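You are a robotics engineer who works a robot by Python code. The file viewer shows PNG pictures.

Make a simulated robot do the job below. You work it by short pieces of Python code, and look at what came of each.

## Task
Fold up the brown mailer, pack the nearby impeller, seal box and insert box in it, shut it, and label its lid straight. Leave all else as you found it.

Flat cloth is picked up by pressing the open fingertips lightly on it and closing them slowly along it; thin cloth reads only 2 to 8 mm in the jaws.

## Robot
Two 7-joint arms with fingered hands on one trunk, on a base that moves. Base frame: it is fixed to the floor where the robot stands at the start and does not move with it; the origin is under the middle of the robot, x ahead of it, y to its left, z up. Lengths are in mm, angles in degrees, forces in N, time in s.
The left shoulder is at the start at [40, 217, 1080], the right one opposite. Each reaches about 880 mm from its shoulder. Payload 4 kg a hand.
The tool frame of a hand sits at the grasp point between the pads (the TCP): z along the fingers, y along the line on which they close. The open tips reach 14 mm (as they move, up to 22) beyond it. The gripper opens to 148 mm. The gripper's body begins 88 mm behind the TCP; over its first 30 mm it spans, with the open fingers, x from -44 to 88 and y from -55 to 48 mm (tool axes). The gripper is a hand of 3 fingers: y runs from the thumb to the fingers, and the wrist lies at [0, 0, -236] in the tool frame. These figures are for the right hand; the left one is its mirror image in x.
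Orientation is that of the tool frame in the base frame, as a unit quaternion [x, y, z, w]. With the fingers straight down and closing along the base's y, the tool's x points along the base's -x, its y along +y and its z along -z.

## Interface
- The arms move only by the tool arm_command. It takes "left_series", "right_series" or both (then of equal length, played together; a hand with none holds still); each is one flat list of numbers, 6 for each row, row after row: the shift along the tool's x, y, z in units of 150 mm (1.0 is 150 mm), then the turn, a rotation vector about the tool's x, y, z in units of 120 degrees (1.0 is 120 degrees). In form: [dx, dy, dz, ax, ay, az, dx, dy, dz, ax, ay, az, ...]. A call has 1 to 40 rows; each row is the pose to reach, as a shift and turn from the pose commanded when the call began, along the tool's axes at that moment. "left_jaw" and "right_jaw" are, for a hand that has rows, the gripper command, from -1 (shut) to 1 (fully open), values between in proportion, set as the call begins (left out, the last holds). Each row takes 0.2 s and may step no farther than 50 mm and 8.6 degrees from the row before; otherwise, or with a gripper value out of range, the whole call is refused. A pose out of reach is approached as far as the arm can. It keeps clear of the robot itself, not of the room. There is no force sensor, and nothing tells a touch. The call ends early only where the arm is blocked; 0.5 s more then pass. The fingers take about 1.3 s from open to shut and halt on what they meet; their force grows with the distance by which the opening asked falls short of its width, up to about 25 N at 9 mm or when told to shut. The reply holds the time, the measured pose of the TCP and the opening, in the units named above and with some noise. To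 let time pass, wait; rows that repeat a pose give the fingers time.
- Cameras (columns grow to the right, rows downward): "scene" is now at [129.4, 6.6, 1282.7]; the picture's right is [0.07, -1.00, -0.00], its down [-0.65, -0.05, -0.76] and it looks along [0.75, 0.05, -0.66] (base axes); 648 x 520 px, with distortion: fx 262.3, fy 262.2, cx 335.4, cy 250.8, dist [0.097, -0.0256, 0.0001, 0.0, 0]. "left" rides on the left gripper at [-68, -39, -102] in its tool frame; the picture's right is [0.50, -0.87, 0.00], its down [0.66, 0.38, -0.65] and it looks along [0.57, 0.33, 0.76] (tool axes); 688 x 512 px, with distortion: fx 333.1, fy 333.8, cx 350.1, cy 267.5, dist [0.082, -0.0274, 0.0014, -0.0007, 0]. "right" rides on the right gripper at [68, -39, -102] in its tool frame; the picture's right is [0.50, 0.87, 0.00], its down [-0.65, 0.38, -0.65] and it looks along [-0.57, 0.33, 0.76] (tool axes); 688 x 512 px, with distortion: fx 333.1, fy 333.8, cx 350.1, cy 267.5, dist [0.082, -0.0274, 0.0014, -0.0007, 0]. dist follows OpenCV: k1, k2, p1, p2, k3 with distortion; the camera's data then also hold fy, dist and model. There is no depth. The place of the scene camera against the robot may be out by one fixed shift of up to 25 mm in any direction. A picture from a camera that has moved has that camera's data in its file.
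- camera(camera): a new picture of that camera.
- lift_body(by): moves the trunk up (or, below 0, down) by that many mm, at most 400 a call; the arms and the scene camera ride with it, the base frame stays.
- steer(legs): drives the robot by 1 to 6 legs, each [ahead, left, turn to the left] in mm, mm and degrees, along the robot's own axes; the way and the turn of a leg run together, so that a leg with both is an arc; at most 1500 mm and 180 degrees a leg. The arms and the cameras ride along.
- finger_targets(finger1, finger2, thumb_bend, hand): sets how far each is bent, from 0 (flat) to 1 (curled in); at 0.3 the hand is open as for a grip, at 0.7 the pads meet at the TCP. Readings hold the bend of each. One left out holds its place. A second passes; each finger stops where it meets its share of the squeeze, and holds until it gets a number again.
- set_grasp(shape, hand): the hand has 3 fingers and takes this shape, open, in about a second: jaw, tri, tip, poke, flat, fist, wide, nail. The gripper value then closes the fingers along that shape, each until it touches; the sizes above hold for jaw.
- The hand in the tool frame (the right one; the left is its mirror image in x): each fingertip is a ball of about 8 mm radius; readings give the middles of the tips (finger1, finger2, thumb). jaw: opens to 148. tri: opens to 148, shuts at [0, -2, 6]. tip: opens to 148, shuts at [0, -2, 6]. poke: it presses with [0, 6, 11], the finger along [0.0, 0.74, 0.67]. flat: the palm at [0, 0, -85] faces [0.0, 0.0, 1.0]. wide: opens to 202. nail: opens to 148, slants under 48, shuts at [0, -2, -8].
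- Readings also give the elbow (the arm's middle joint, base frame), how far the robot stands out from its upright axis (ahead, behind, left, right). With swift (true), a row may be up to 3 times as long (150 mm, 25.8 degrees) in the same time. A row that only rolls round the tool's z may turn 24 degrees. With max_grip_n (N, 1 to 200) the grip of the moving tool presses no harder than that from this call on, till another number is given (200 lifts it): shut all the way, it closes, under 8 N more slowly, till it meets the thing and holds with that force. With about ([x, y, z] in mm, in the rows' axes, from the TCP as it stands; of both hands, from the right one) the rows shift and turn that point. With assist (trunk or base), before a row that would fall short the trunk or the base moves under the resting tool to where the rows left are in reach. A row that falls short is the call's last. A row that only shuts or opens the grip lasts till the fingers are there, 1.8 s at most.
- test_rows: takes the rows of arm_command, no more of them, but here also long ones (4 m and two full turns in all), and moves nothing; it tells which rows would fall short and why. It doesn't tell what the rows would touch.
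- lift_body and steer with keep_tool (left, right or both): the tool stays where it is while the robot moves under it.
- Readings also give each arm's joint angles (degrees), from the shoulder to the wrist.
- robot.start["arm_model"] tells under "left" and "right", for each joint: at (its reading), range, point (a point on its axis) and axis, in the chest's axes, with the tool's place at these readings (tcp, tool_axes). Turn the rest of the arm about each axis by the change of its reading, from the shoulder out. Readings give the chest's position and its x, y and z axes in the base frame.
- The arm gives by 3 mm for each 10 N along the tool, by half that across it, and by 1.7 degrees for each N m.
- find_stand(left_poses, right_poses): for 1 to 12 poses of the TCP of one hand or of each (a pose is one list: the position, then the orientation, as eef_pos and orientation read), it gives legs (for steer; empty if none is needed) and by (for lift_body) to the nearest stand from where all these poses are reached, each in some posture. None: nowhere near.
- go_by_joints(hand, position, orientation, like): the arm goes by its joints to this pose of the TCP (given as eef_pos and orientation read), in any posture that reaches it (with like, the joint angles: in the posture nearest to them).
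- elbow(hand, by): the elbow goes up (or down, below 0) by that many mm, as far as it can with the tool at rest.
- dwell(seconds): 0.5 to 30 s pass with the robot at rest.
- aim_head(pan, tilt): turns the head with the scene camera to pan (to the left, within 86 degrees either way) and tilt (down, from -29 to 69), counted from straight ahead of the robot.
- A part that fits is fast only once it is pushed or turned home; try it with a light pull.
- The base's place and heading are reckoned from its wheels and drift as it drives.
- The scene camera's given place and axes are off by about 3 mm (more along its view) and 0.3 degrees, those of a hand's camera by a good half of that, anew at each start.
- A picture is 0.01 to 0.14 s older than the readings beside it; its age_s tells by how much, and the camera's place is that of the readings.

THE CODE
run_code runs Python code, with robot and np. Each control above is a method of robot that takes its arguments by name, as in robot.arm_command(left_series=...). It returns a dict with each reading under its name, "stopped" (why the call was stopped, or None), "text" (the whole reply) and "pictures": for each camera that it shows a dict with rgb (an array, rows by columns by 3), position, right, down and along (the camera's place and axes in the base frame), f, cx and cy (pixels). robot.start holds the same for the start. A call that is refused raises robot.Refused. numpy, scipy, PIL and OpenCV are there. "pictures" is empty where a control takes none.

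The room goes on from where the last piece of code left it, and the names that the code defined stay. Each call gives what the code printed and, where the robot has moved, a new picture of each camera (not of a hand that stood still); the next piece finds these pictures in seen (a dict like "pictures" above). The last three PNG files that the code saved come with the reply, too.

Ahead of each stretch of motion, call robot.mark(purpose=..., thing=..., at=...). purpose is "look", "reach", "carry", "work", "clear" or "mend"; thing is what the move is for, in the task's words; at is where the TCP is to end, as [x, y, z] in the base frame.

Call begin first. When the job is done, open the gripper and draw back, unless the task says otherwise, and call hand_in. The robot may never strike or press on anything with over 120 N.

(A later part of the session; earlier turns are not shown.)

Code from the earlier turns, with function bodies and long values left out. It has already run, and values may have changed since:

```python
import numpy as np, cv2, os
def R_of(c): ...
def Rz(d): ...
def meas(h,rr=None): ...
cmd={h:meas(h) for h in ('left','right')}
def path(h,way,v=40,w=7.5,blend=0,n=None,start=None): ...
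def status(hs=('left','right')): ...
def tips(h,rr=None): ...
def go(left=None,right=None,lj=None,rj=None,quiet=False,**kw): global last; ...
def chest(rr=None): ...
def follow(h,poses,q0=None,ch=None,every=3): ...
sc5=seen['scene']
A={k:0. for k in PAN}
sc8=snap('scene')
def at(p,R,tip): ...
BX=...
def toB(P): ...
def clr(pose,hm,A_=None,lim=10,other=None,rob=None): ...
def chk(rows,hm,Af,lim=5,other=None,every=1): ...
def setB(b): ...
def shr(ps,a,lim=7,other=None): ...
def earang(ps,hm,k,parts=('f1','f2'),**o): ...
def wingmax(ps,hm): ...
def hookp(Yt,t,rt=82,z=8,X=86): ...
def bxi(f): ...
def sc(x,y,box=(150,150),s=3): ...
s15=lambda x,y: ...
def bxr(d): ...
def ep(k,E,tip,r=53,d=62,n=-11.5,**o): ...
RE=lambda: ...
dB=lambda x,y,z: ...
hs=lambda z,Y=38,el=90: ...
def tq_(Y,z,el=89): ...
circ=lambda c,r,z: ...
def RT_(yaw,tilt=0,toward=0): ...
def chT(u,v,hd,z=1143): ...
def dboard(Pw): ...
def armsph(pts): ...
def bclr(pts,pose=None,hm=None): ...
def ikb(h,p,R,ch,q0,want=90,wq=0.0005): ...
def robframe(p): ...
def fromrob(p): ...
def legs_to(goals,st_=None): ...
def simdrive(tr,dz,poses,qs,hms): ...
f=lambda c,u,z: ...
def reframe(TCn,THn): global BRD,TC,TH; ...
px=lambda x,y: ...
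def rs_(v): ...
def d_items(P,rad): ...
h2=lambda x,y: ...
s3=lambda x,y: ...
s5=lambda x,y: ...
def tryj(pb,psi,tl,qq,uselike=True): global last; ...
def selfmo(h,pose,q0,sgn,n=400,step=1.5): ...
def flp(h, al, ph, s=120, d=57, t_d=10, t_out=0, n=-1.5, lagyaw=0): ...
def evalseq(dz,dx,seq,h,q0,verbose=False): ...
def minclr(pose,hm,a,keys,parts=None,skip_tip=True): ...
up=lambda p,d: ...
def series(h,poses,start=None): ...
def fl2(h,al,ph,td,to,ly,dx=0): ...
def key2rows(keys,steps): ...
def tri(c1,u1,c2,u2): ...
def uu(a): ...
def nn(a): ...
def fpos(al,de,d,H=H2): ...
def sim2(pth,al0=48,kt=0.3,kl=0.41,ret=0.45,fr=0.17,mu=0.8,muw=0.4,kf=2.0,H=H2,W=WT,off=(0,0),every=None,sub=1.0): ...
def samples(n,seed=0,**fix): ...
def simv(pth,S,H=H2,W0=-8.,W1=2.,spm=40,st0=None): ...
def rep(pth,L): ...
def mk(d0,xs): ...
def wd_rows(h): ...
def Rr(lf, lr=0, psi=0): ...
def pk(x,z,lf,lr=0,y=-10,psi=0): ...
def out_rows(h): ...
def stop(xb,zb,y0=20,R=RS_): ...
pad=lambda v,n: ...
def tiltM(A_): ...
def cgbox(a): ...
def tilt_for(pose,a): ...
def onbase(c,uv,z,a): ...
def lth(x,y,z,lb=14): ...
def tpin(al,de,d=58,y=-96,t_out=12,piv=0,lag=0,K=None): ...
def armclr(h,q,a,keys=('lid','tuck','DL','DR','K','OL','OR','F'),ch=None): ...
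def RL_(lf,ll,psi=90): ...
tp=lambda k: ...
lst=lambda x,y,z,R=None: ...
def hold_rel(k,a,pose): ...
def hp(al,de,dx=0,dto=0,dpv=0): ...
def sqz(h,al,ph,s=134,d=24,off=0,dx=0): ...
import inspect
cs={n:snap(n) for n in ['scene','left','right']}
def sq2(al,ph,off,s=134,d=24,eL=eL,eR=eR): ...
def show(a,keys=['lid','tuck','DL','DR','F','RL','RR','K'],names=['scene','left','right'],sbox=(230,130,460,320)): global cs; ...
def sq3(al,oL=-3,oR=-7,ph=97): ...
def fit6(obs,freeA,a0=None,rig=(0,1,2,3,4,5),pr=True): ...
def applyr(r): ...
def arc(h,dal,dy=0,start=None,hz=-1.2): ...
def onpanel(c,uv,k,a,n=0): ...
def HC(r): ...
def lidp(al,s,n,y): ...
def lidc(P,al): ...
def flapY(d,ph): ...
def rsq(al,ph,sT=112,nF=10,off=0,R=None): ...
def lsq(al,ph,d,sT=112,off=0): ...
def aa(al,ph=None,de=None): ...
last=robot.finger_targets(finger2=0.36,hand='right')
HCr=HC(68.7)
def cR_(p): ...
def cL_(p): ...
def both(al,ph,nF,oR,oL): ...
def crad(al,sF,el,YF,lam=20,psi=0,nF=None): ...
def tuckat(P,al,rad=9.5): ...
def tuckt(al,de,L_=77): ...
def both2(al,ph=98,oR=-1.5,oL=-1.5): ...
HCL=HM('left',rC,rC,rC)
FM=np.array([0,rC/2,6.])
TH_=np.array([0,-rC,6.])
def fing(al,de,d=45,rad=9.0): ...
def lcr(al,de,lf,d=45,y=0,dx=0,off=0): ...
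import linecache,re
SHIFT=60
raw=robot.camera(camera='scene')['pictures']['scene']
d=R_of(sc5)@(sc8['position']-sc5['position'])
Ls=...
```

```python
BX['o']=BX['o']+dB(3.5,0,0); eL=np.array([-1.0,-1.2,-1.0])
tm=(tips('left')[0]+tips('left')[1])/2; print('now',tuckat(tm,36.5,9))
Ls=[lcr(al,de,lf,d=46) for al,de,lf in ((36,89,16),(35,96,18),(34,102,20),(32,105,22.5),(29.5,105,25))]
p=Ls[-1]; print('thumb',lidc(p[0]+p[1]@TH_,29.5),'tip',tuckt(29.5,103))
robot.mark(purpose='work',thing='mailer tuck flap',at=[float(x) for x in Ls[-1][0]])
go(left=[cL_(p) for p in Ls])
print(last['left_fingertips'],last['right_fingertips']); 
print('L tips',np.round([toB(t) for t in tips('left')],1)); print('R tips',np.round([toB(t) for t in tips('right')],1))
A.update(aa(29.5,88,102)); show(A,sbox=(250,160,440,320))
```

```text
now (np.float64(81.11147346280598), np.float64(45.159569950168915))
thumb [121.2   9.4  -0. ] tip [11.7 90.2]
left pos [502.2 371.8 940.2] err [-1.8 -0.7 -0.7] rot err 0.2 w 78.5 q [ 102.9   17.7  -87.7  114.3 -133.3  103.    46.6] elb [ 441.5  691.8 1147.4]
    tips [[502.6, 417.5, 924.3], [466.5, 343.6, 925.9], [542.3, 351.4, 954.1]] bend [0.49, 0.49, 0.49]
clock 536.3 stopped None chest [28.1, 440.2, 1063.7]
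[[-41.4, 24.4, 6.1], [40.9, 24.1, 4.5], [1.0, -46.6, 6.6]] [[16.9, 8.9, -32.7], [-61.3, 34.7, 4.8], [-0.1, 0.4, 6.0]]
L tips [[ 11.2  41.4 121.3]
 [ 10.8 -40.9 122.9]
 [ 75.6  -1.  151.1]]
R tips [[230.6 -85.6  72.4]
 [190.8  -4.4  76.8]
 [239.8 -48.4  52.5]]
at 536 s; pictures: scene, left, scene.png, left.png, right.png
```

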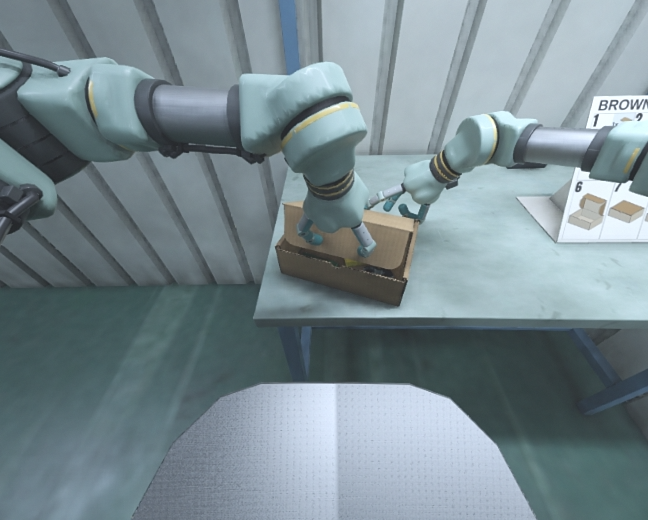

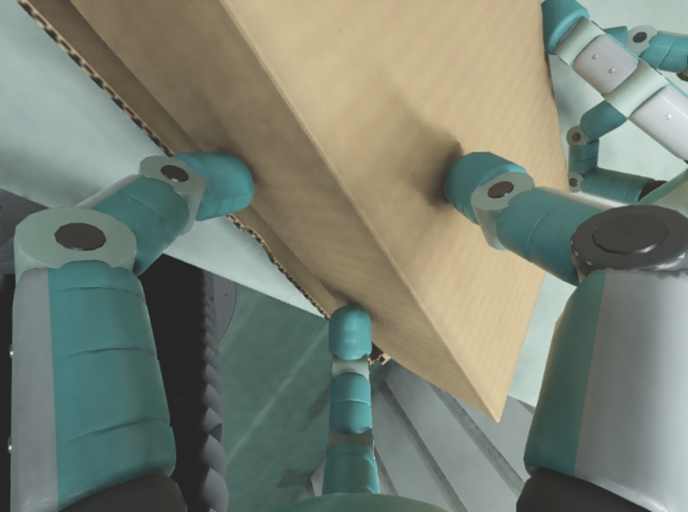

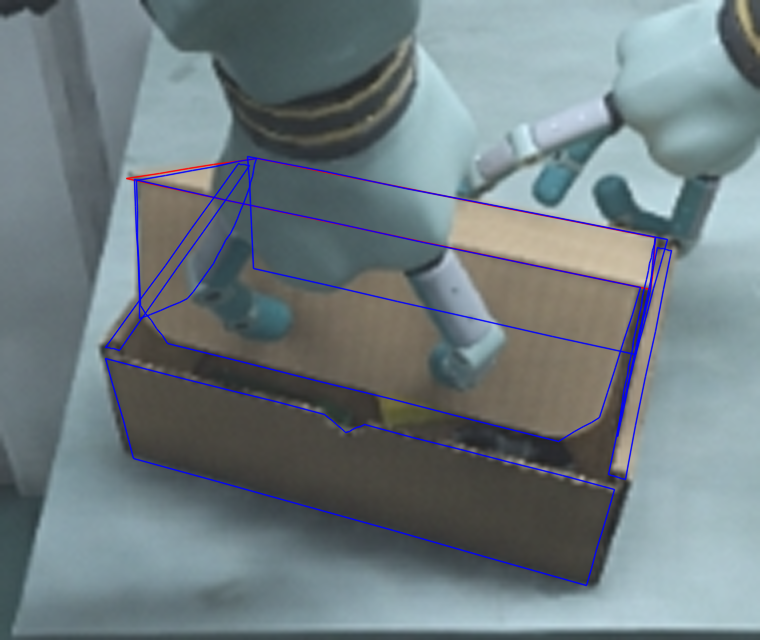

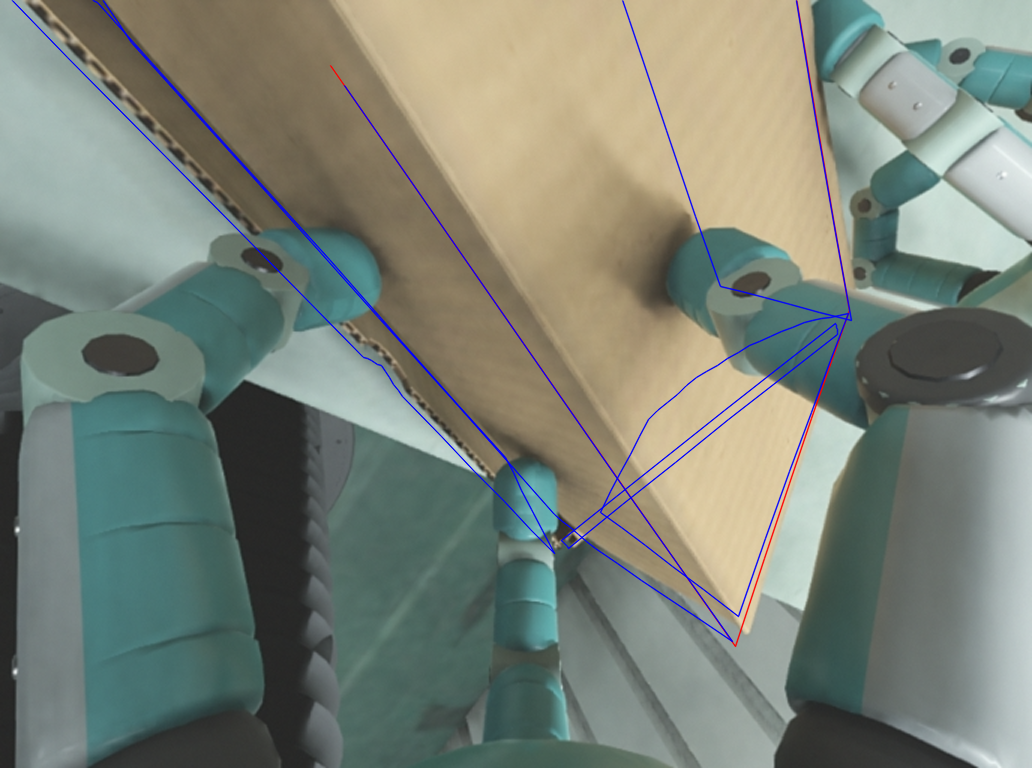

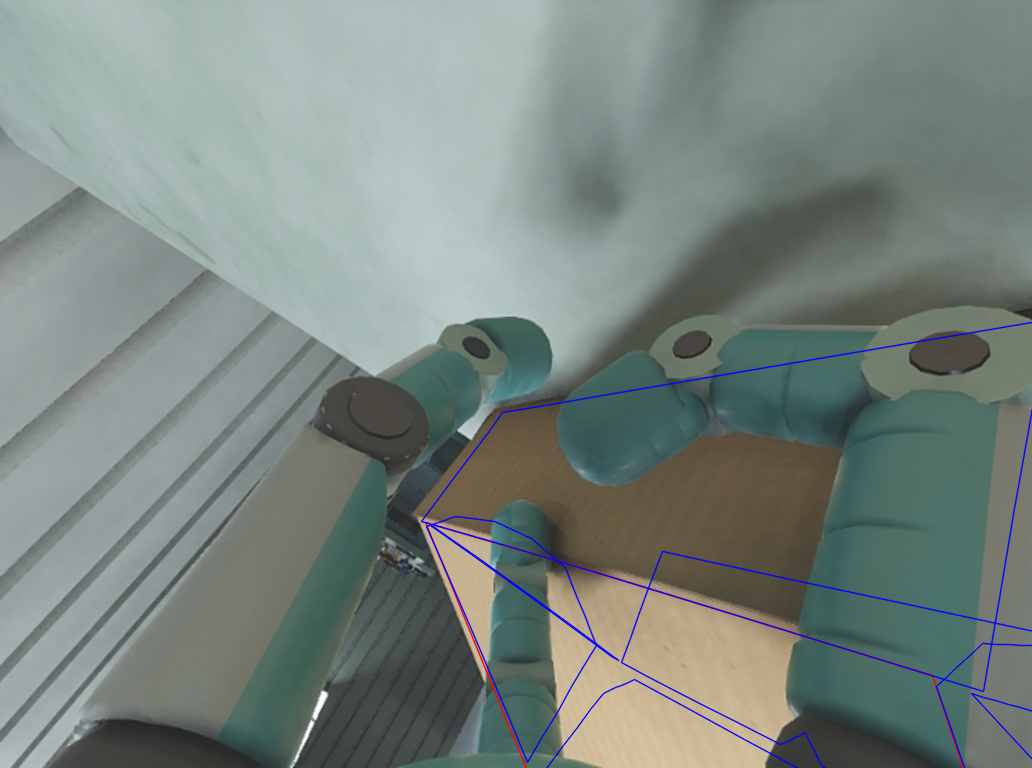

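```python
eL=np.array([-1.5,-0.8,-0.8])
Ls=[lcr(al,de,lf,d=46) for al,de,lf in ((27,105,27.5),(24.5,104,29.5),(22,103,31.5),(20,102,33))]
p=Ls[-1]; print('thumb',lidc(p[0]+p[1]@TH_,20),'tip',tuckt(20,100),clr(p,HCL,aa(20,88,100),lim=12))
robot.mark(purpose='work',thing='mailer tuck flap',at=[float(x) for x in Ls[-1][0]])
go(left=[cL_(p) for p in Ls])
print(last['left_fingertips']); 
print('L tips',np.round([toB(t) for t in tips('left')],1)); print('R tips',np.round([toB(t) for t in tips('right')],1))
A.update(aa(20,88,100)); show(A,sbox=(250,160,440,320))
```

```text
thumb [122.2   8.2   0. ] tip [ 8.8 63.5] thumb12-lid -4, f111-F 9, f112-tuck -5, f211-F 9, f212-tuck -5
left pos [495.5 375.5 914.1] err [-1.1 -0.5 -2.3] rot err 0.4 w 78.5 q [ 100.2   19.1  -91.4  124.  -146.3  101.9   56.8] elb [ 446.4  701.7 1128.2]
    tips [[499.2, 418.3, 897.1], [463.6, 345.4, 896.4], [533.5, 356.3, 934.2]] bend [0.49, 0.49, 0.49]
clock 537.7 stopped None chest [28.0, 440.2, 1063.6]
[[-40.2, 21.9, 5.9], [40.9, 23.0, 6.1], [1.0, -46.6, 6.6]]
L tips [[  7.9  40.6  94.1]
 [  7.3 -40.5  93.4]
 [ 65.6  -0.4 131.2]]
R tips [[230.3 -86.   72.1]
 [190.7  -4.8  79.8]
 [239.5 -48.9  52.1]]
at 538 s; pictures: scene, left, scene.png, left.png, right.png
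```

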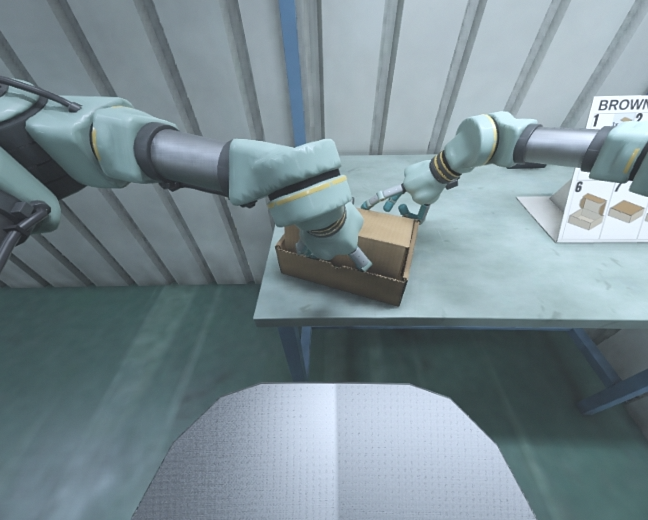

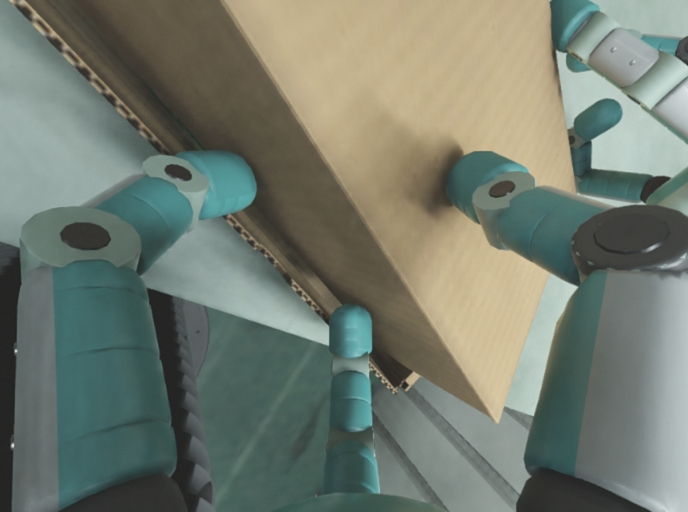

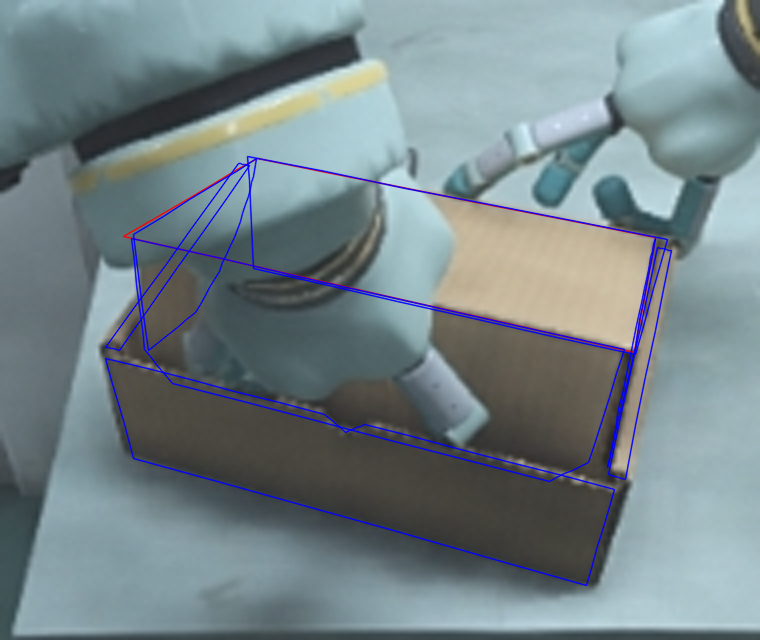

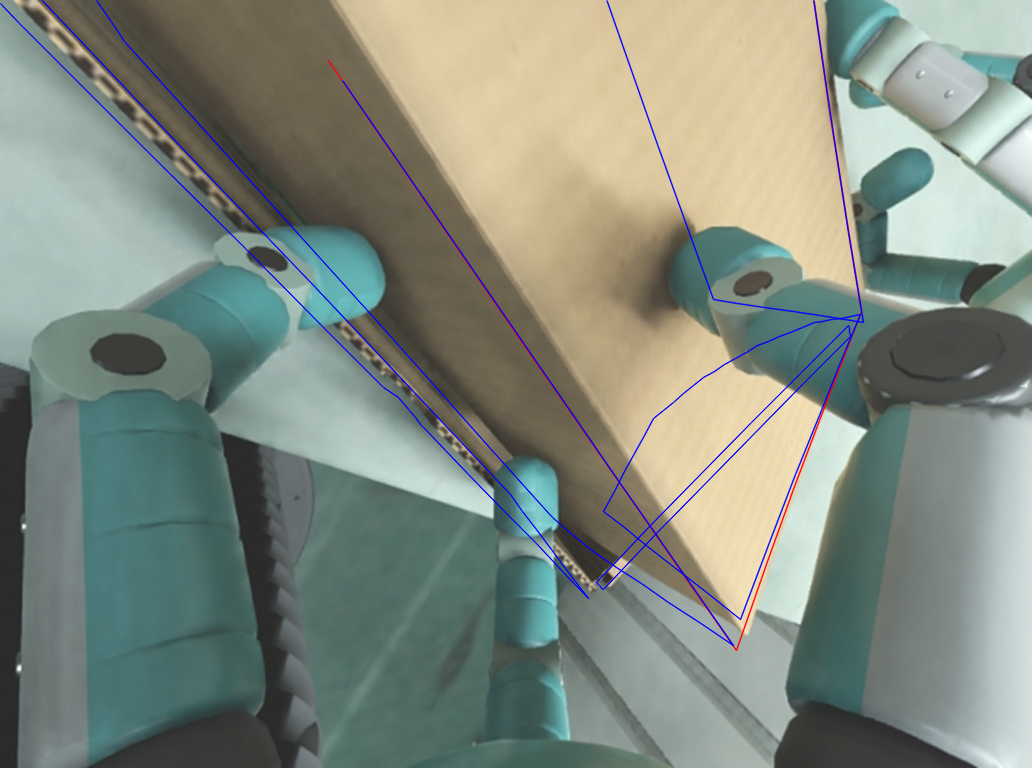

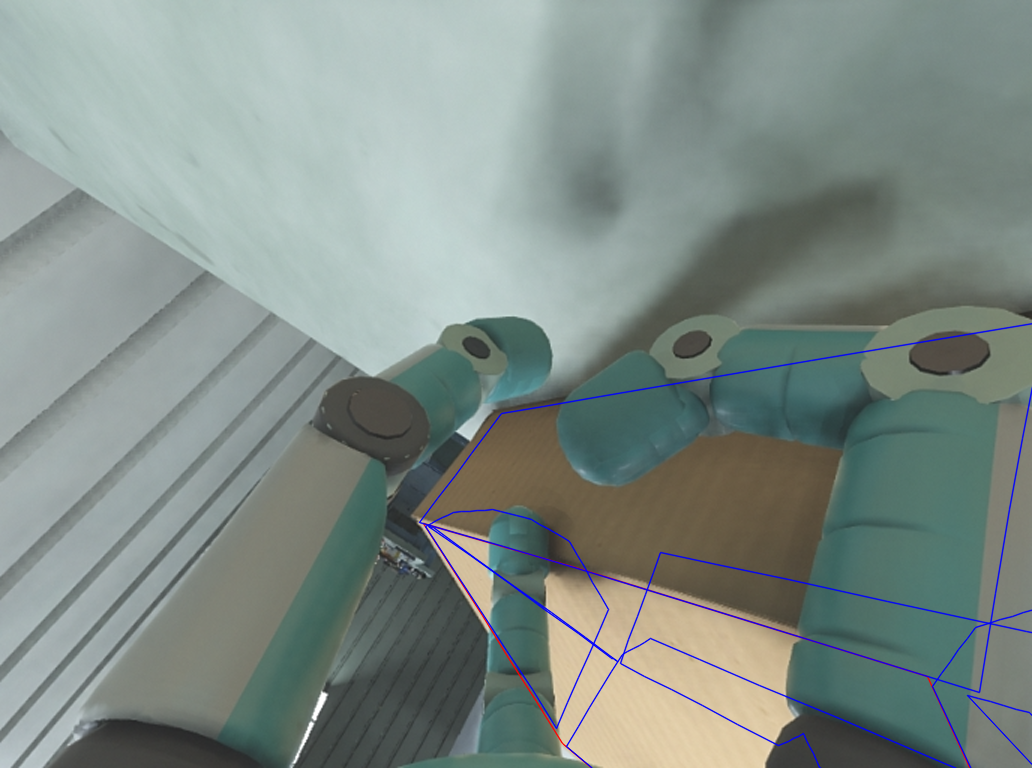

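```python
TH_=np.array(last['left_fingertips'][2])
def lth(al,lf,s,n=7.4,y=0): return at(lidp(al,s,n,y),RL_(lf,0,90),TH_)
keys=((20,26,120),(19.3,19,119),(17.5,12,118),(14.5,6,117),(11,1,116),(7.5,-3,115),(4.5,-6,114))
Ls=[lth(*k) for k in keys]
for k,p in zip(keys,Ls): print(k,np.round(toB(p[0]+p[1]@FM)),clr(p,HCL,aa(k[0],88,90),lim=8,other=(meas('right'),HCr)))
robot.mark(purpose='work',thing='mailer lid',at=[float(x) for x in Ls[-1][0]])
go(left=[cL_(p) for p in Ls])
print(last['left_fingertips']); 
print('L tips',np.round([toB(t) for t in tips('left')],1)); print('R tips',np.round([toB(t) for t in tips('right')],1))
A.update(aa(4.5,88,88)); show(A,sbox=(250,160,440,320))
```

```text
(20, 26, 120) [  4.   1. 101.] thumb12-lid -5, f112-tuck -8, f212-tuck -8
(19.3, 19, 119) [  1.   1. 107.] thumb12-lid -5, f112-tuck -3, f212-tuck -3
(17.5, 12, 118) [ -2.   1. 112.] thumb12-lid -5, f112-tuck 1, f212-tuck 1
(14.5, 6, 117) [ -4.   1. 113.] thumb12-lid -4, f112-tuck 5, f212-tuck 5
(11, 1, 116) [ -5.   1. 112.] thumb12-lid -4, f112-tuck 7, f212-tuck 7
(7.5, -3, 115) [ -6.   1. 110.] thumb12-lid -4, f112-tuck 7, f212-tuck 7
(4.5, -6, 114) [ -6.   1. 107.] thumb12-lid -4
left pos [492.2 376.6 914.7] err [-0.5 -2.4  0.1] rot err 0.6 w 76.5 q [ 102.8    9.7  -92.7   86.6 -110.4  113.8   20.7] elb [ 446.9  644.1 1142. ]
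    tips [[489.2, 422.5, 910.8], [452.7, 350.6, 912.2], [533.1, 358.0, 904.7]] bend [0.49, 0.49, 0.5]
clock 539.7 stopped None chest [28.2, 439.8, 1063.7]
[[-40.2, 21.9, 5.9], [40.4, 24.2, 5.0], [-0.7, -45.7, 5.6]]
L tips [[ -3.   40.1 107.8]
 [ -4.8 -40.5 109.2]
 [ 64.5   1.  101.7]]
R tips [[230.4 -85.6  74.3]
 [190.1  -4.7  76.6]
 [239.4 -48.4  54.4]]
at 540 s; pictures: scene, left, scene.png, left.png, right.png
```

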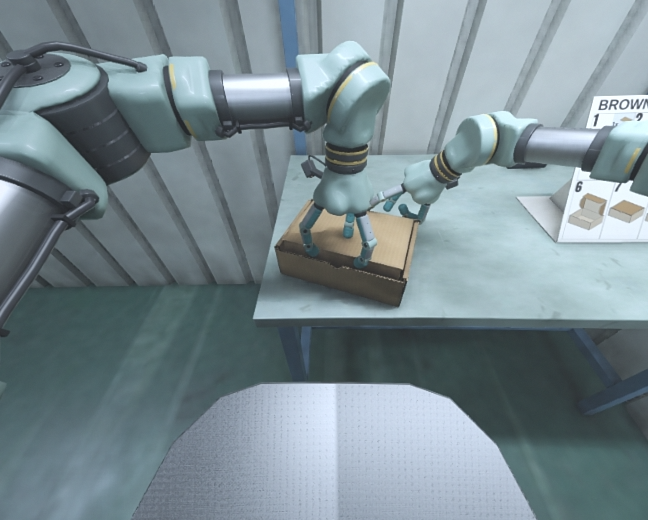

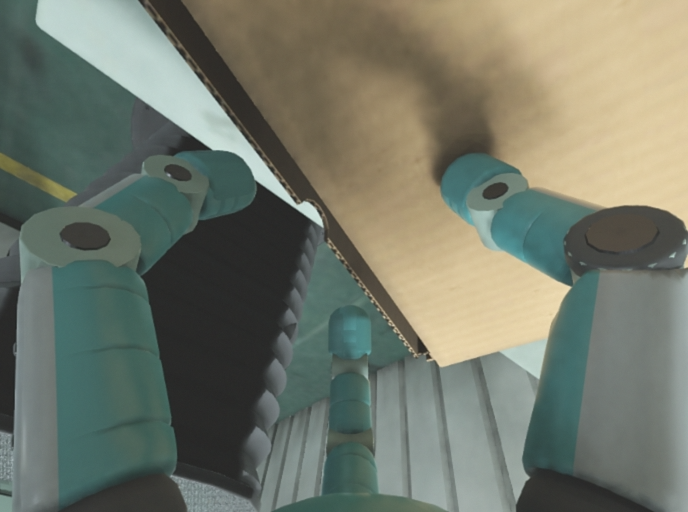

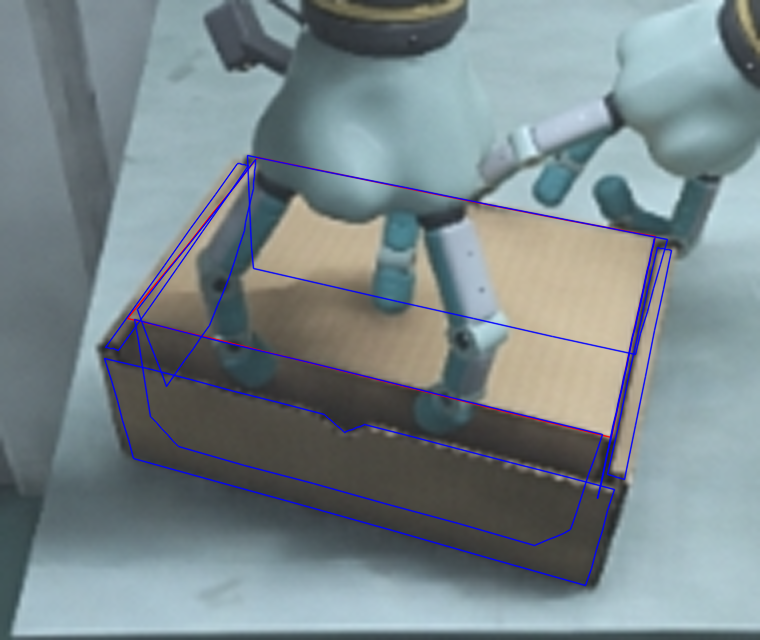

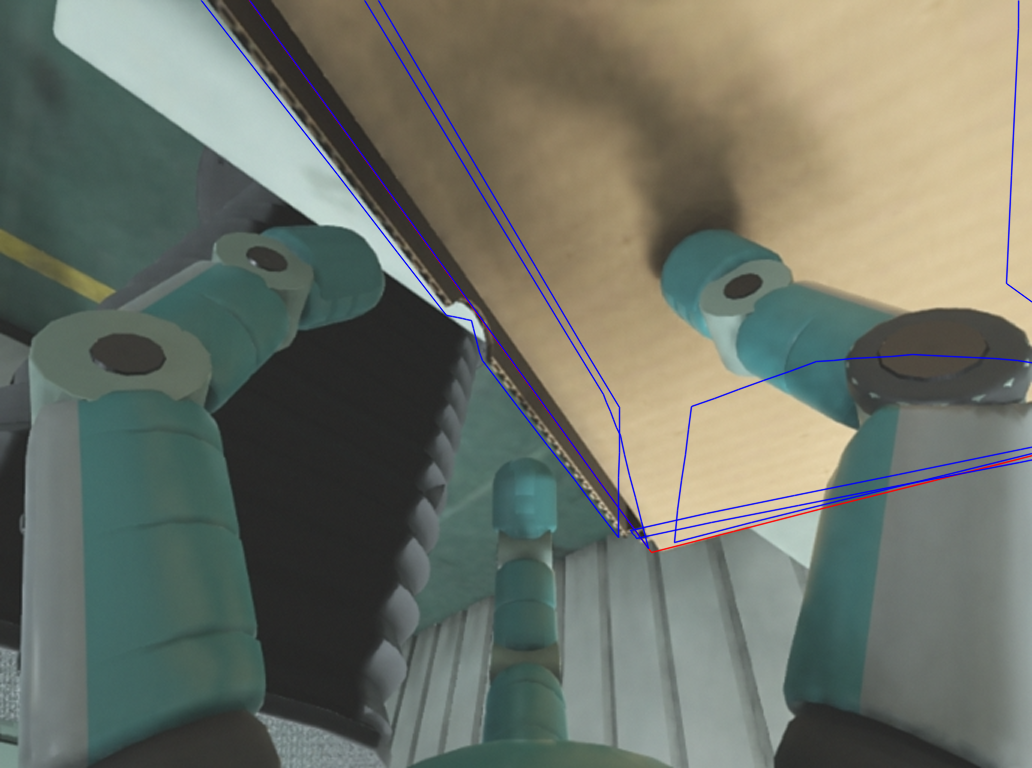

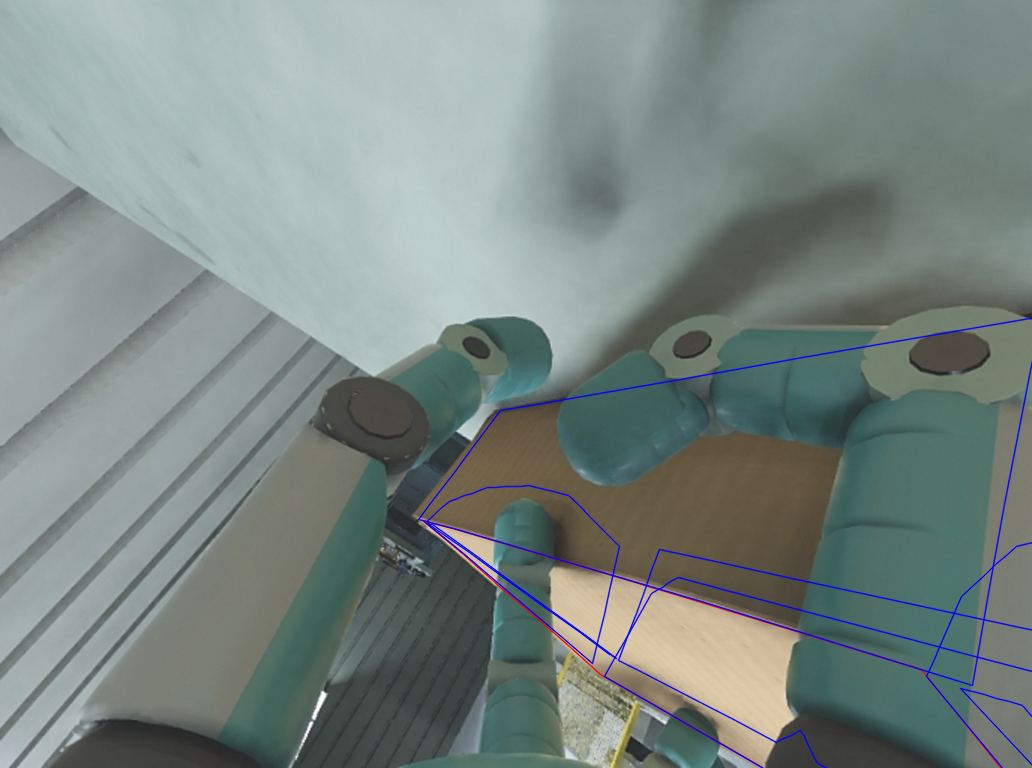

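```python
keys=((2,-7,113.5),(0,-8,113),(-1.8,-8,113))
Ls=[lth(*k) for k in keys]
for k,p in zip(keys,Ls): print(k,np.round(toB(p[0]+p[1]@FM)),clr(p,HCL,aa(k[0],88,90),lim=8))
robot.mark(purpose='work',thing='mailer lid',at=[float(x) for x in Ls[-1][0]])
go(left=[cL_(p) for p in Ls])
print(last['left_fingertips']); 
print('L tips',np.round([toB(t) for t in tips('left')],1)); print('R tips',np.round([toB(t) for t in tips('right')],1))
A.update(aa(0,88,86)); show(A,keys=['lid','F','RL','RR','K'],sbox=(250,160,440,320))
```

```text
(2, -7, 113.5) [ -5.   1. 103.] thumb12-lid -4
(0, -8, 113) [ -5.   1. 101.] thumb12-lid -4
(-1.8, -8, 113) [-5.  1. 97.] thumb12-lid -4, f112-F 6, f212-F 6
left pos [491.8 377.9 902.9] err [-1.2 -0.9 -0.8] rot err 1.0 w 77.5 q [ 101.7    8.9  -93.5   85.  -110.1  113.9   19.7] elb [ 446.   639.5 1136.2]
    tips [[488.7, 423.8, 899.7], [452.3, 351.9, 901.0], [533.4, 358.5, 891.2]] bend [0.49, 0.49, 0.49]
clock 540.8 stopped None chest [28.1, 440.1, 1063.7]
[[-40.2, 21.9, 5.9], [40.4, 24.2, 5.0], [-0.3, -47.0, 5.9]]
L tips [[ -4.1  41.1  96.7]
 [ -5.7 -39.5  98. ]
 [ 64.5   1.6  88.2]]
R tips [[231.  -85.6  75.8]
 [189.9  -3.9  78.3]
 [240.1 -48.4  55.9]]
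at 541 s; pictures: scene, left, scene.png, left.png, right.png
```

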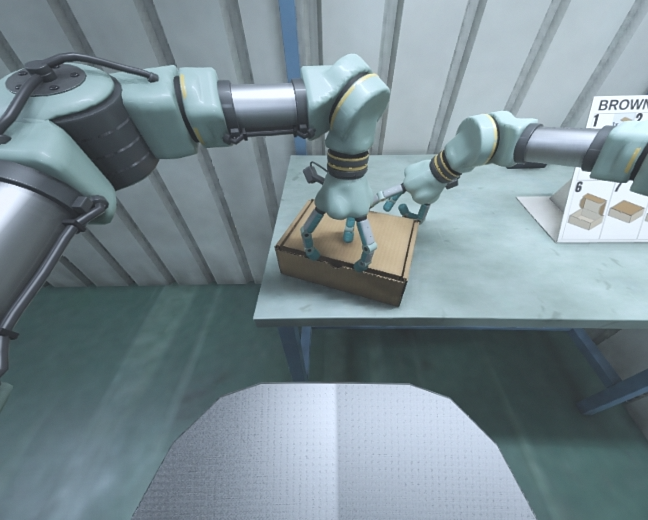

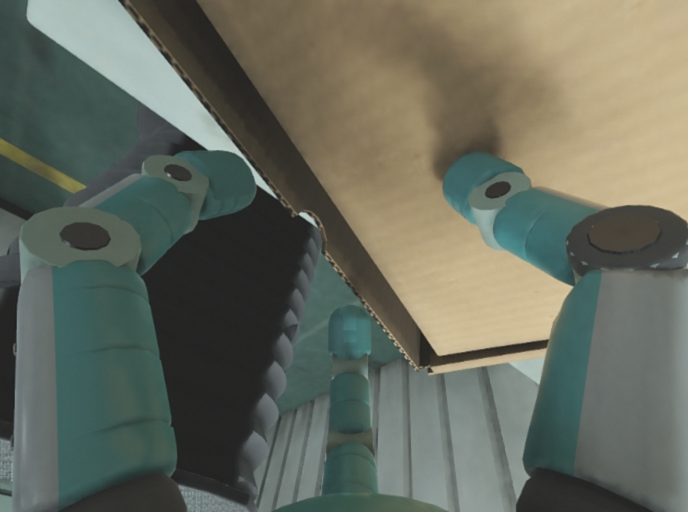

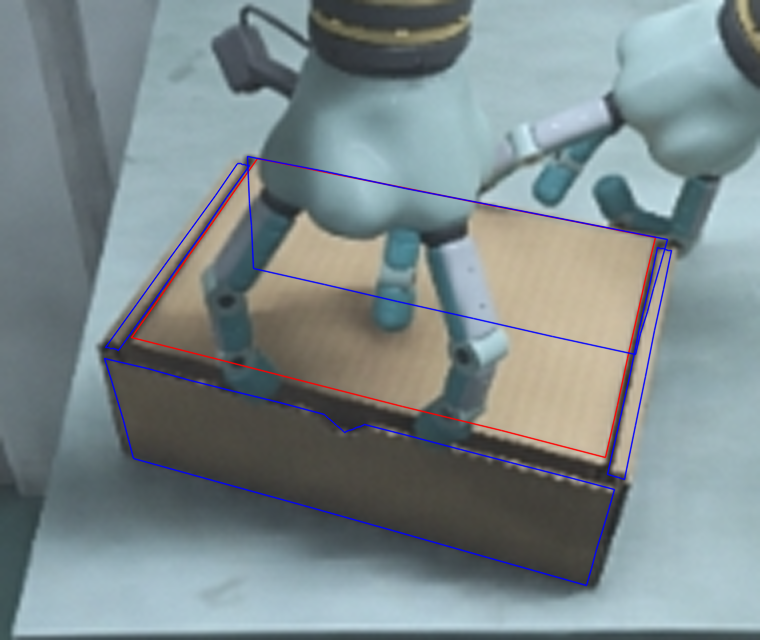

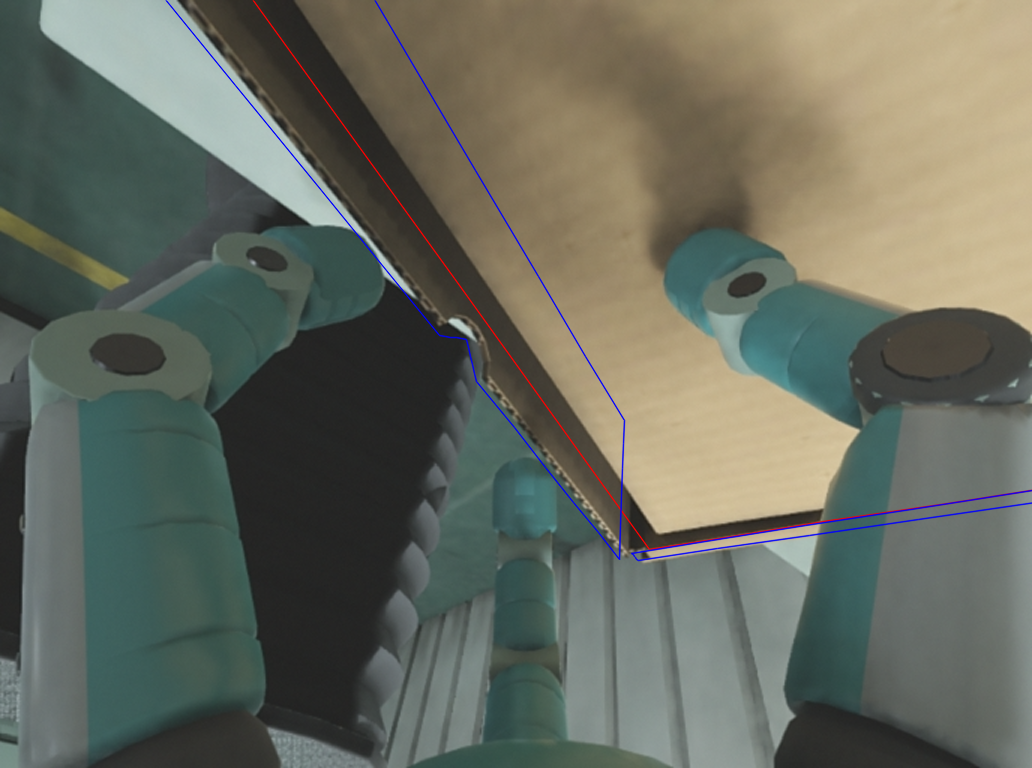

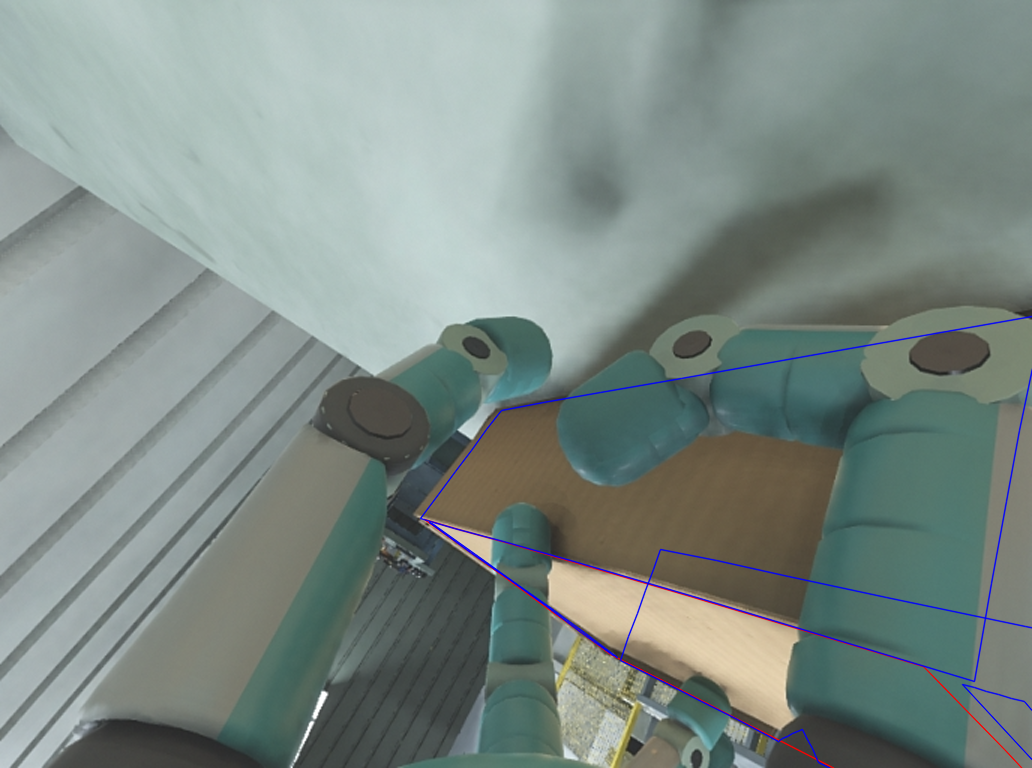

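```python
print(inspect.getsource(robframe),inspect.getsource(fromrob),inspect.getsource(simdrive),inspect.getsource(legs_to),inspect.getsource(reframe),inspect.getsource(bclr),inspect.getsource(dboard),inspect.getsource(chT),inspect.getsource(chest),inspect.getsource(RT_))
r0=cmd['right']; rx,ry,rh=last['robot x, y, heading']
RCAR=Rz(rh-BX['a'])@Rr(10,30,10); PCAR=np.r_[np.array([rx,ry,0])+Rz(rh)@np.array([400,-290,0.])]+[0,0,960]
way=[(r0[0]+dB(14,-8,12),r0[1]),(r0[0]+dB(10,-75,85),Rr(10,35,85)),(PCAR,RCAR)]
Rs=path('right',way,v=42,w=8,blend=30); print(len(Rs))
for i,p in enumerate(Rs): print(i,np.round(toB(p[0])),clr(p,HCr,A,lim=15,other=(meas('left'),HCL)),'board %.0f'%dboard(np.array([p[0]])).min() if False else '')
q=follow('right',Rs,every=3)
```

```text
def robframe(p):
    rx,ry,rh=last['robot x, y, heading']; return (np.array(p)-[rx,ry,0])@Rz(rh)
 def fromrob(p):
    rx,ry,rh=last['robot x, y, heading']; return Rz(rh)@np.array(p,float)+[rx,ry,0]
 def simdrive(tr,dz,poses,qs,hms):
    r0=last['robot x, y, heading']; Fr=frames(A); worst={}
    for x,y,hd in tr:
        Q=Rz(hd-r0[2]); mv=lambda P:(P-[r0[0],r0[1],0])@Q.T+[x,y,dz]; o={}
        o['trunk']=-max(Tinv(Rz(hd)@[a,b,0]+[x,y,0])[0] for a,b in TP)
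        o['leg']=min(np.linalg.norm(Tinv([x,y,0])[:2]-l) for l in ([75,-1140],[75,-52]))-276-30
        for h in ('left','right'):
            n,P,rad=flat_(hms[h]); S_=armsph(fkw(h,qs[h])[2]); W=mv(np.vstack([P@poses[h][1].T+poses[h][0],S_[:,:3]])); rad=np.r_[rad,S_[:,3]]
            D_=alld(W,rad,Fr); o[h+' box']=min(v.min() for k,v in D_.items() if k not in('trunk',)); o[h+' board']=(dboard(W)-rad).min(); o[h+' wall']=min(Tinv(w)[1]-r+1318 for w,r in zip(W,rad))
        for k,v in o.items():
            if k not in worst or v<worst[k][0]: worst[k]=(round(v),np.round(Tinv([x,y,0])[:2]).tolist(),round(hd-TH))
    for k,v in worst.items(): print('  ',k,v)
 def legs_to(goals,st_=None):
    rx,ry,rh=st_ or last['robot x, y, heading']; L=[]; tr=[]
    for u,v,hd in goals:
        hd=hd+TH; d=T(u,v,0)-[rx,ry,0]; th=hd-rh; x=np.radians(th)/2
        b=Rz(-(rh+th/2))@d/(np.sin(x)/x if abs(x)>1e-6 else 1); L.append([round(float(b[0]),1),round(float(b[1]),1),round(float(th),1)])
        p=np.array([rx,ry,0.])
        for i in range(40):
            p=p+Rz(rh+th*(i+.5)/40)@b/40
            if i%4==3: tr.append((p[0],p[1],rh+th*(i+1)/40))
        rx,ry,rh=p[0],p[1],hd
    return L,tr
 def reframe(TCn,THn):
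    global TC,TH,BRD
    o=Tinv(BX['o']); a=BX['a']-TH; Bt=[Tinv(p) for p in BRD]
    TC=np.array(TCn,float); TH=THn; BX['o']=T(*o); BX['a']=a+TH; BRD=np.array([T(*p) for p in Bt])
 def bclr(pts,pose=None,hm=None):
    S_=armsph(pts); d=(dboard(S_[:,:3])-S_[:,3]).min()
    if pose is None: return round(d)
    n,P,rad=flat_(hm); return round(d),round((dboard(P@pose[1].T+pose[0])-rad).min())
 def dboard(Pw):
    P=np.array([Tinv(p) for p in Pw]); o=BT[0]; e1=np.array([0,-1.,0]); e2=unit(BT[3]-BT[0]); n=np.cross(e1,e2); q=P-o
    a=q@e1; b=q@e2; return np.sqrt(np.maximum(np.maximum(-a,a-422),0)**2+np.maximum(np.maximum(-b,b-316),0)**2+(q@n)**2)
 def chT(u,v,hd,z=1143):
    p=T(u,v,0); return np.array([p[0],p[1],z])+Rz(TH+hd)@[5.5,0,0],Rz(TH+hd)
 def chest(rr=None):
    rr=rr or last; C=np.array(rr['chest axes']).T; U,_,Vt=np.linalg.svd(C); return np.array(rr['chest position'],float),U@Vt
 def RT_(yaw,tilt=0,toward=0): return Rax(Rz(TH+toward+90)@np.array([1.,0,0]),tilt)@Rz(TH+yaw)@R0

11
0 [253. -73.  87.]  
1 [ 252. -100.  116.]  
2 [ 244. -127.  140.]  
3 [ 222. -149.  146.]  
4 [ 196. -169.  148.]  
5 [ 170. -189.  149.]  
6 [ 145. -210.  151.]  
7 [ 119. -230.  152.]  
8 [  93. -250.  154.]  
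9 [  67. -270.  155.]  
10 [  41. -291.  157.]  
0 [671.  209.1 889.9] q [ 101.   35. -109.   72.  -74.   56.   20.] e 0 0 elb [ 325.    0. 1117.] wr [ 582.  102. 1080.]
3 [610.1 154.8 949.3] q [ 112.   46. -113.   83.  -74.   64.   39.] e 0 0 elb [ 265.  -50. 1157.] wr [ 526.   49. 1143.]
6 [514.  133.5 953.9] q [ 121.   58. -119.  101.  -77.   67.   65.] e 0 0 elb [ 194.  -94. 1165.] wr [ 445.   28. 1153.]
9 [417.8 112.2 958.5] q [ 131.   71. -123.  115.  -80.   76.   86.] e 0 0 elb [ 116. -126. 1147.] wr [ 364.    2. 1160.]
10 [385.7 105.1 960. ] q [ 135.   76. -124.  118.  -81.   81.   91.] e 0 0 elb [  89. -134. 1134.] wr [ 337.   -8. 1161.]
at 541 s; pictures: none, as the robot has not moved
```

```python
RCAR=Rz(rh-BX['a'])@Rr(15,30,20); PCAR=fromrob([465,-280,955])
way=[(r0[0]+dB(14,-8,12),r0[1]),(r0[0]+dB(5,-75,80),Rr(10,35,85)),(PCAR,RCAR)]
Rs=path('right',way,v=42,w=8,blend=30); print(len(Rs)); chk(Rs,HCr,A,lim=12,other=(meas('left'),HCL)); follow('right',Rs[-1:],q0=[121,58,-119,101,-77,67,65])
robot.mark(purpose='clear',thing='mailer',at=[float(x) for x in PCAR])
go(right=Rs,quiet=True)
robot.mark(purpose='work',thing='mailer lid',at=[float(x) for x in cmd['left'][0]])
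last=robot.dwell(seconds=2.0); status()
show(A,keys=['lid','F','RL','RR','K'],sbox=(250,160,440,320))
```

```text
9
0 [451.5 107.3 955. ] q [ 128.   68. -122.  110.  -79.   71.   80.] e 0 0 elb [ 132. -122. 1149.] wr [ 385.   -3. 1152.]
left pos [491.9 377.5 902.8] err [-1.1 -1.3 -0.9] rot err 1.0 w 77.6 q [ 101.7    9.   -93.6   84.9 -110.   113.9   19.4] elb [ 446.3  641.6 1135.9]
    tips [[488.9, 423.4, 899.5], [452.3, 351.6, 900.9], [533.5, 358.0, 891.2]] bend [0.49, 0.49, 0.49]
right pos [449.  108.6 954.1] err [-2.5  1.3 -0.9] rot err 0.5 w 28.3 q [ 129.1   69.  -122.5  111.7  -79.2   70.9   80.9] elb [ 126.6 -123.5 1147.5]
    tips [[421.6, 97.8, 978.0], [494.3, 154.4, 987.0], [450.6, 111.8, 949.3]] bend [0.78, 0.36, 0.91]
clock 545.2 stopped None chest [28.0, 439.7, 1064.3]
at 545 s; pictures: scene, right, scene.png, left.png, right.png
```

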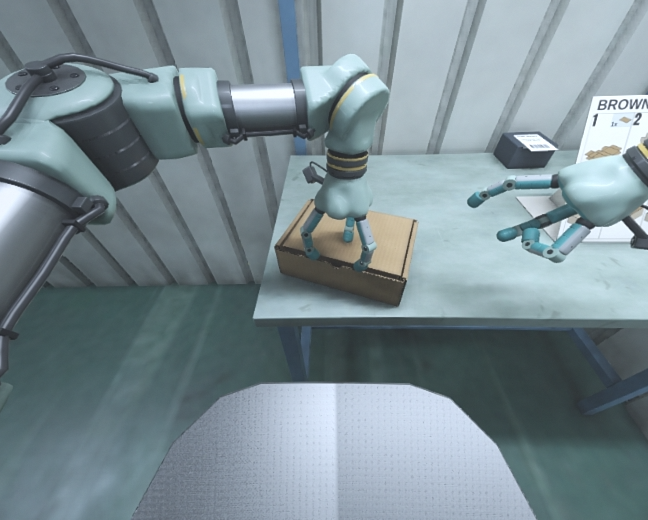

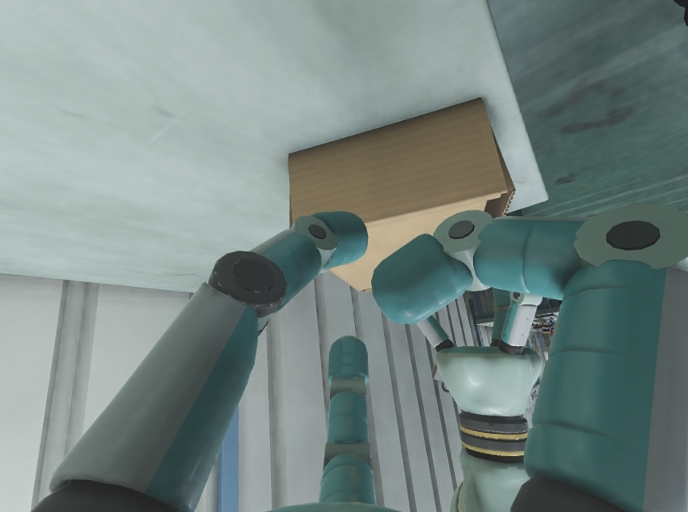

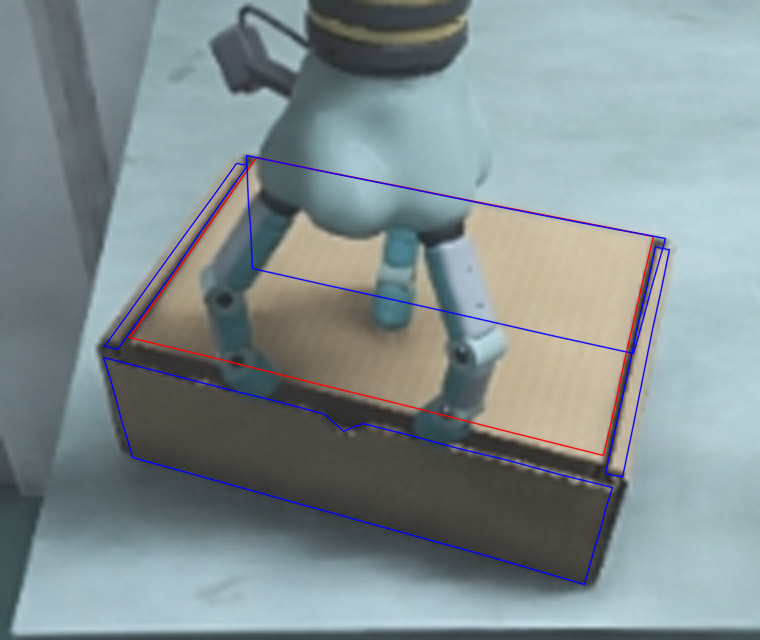

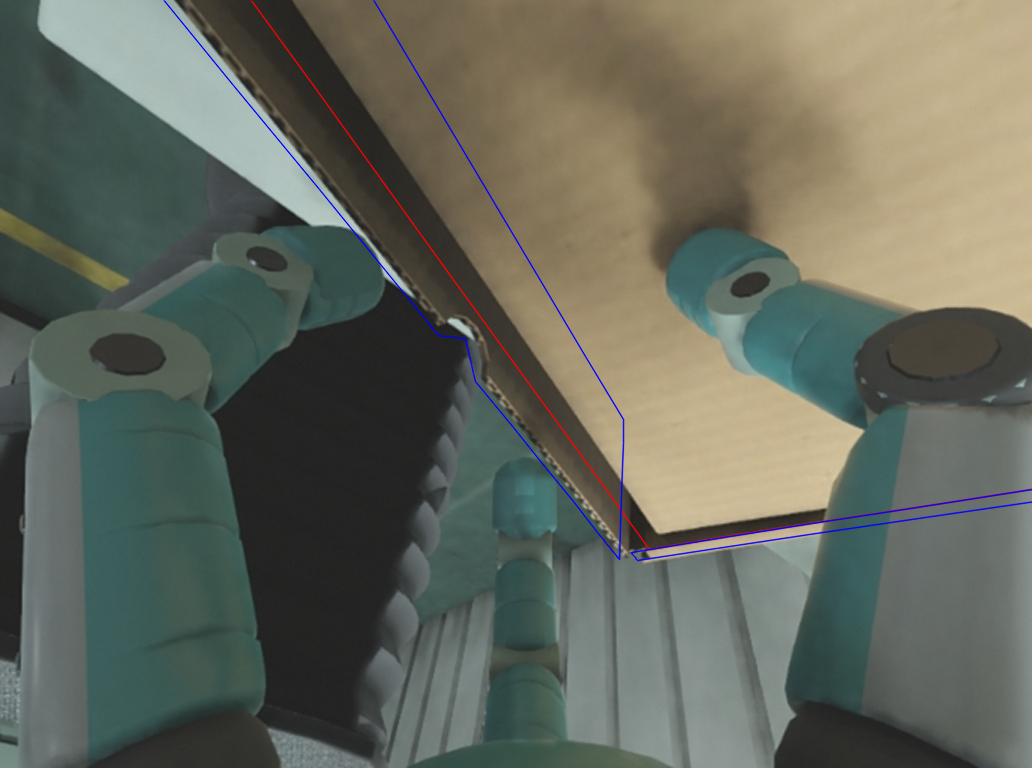

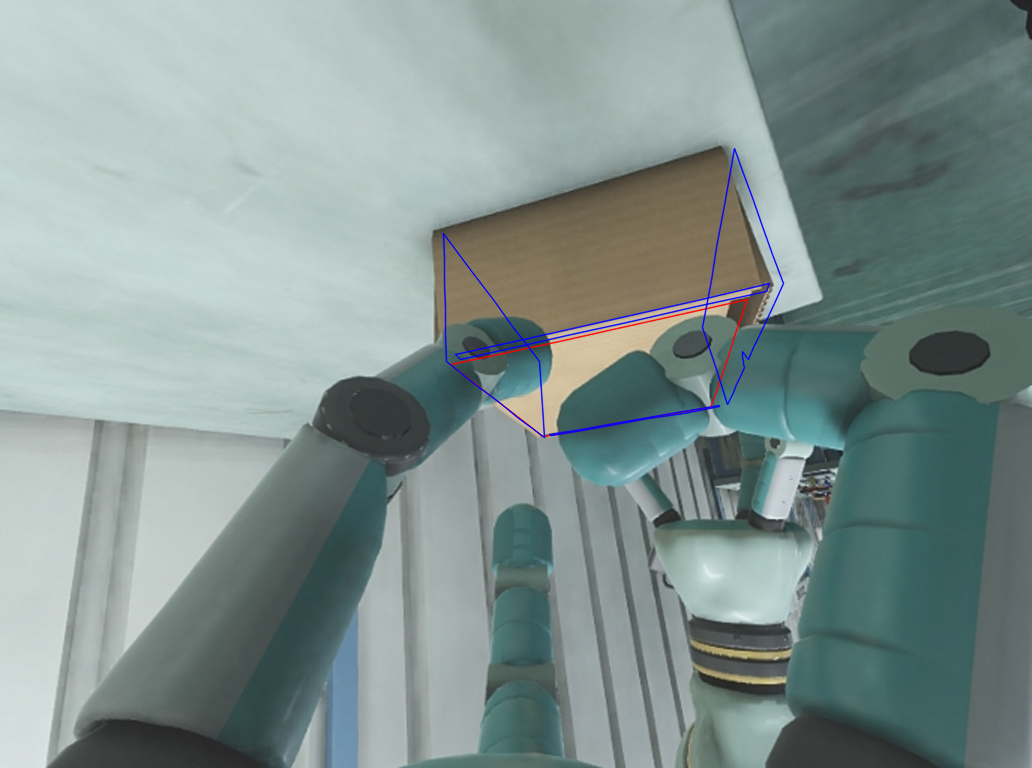

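```python
p0=cmd['left']; Ls=[(p0[0]+[0,0,z],p0[1]) for z in (3,8,16)]
robot.mark(purpose='clear',thing='mailer lid',at=[float(x) for x in Ls[-1][0]])
go(left=Ls)
print('L tips',np.round([toB(t) for t in tips('left')],1))
show(A,keys=['lid','F','RL','RR','K'],sbox=(250,160,440,320))
```

```text
left pos [492.6 378.  918.8] err [-0.4 -0.8 -0.9] rot err 0.4 w 78.3 q [ 103.4    8.9  -93.5   83.7 -108.8  115.4   17.6] elb [ 443.8  637.3 1148.2]
    tips [[489.5, 424.0, 915.7], [453.0, 352.1, 917.3], [534.0, 358.6, 906.6]] bend [0.49, 0.49, 0.49]
clock 546.6 stopped None chest [27.2, 440.0, 1064.3]
L tips [[ -3.4  41.6 112.7]
 [ -5.2 -39.  114.3]
 [ 65.1   1.9 103.6]]
at 547 s; pictures: scene, left, scene.png, left.png, right.png
```

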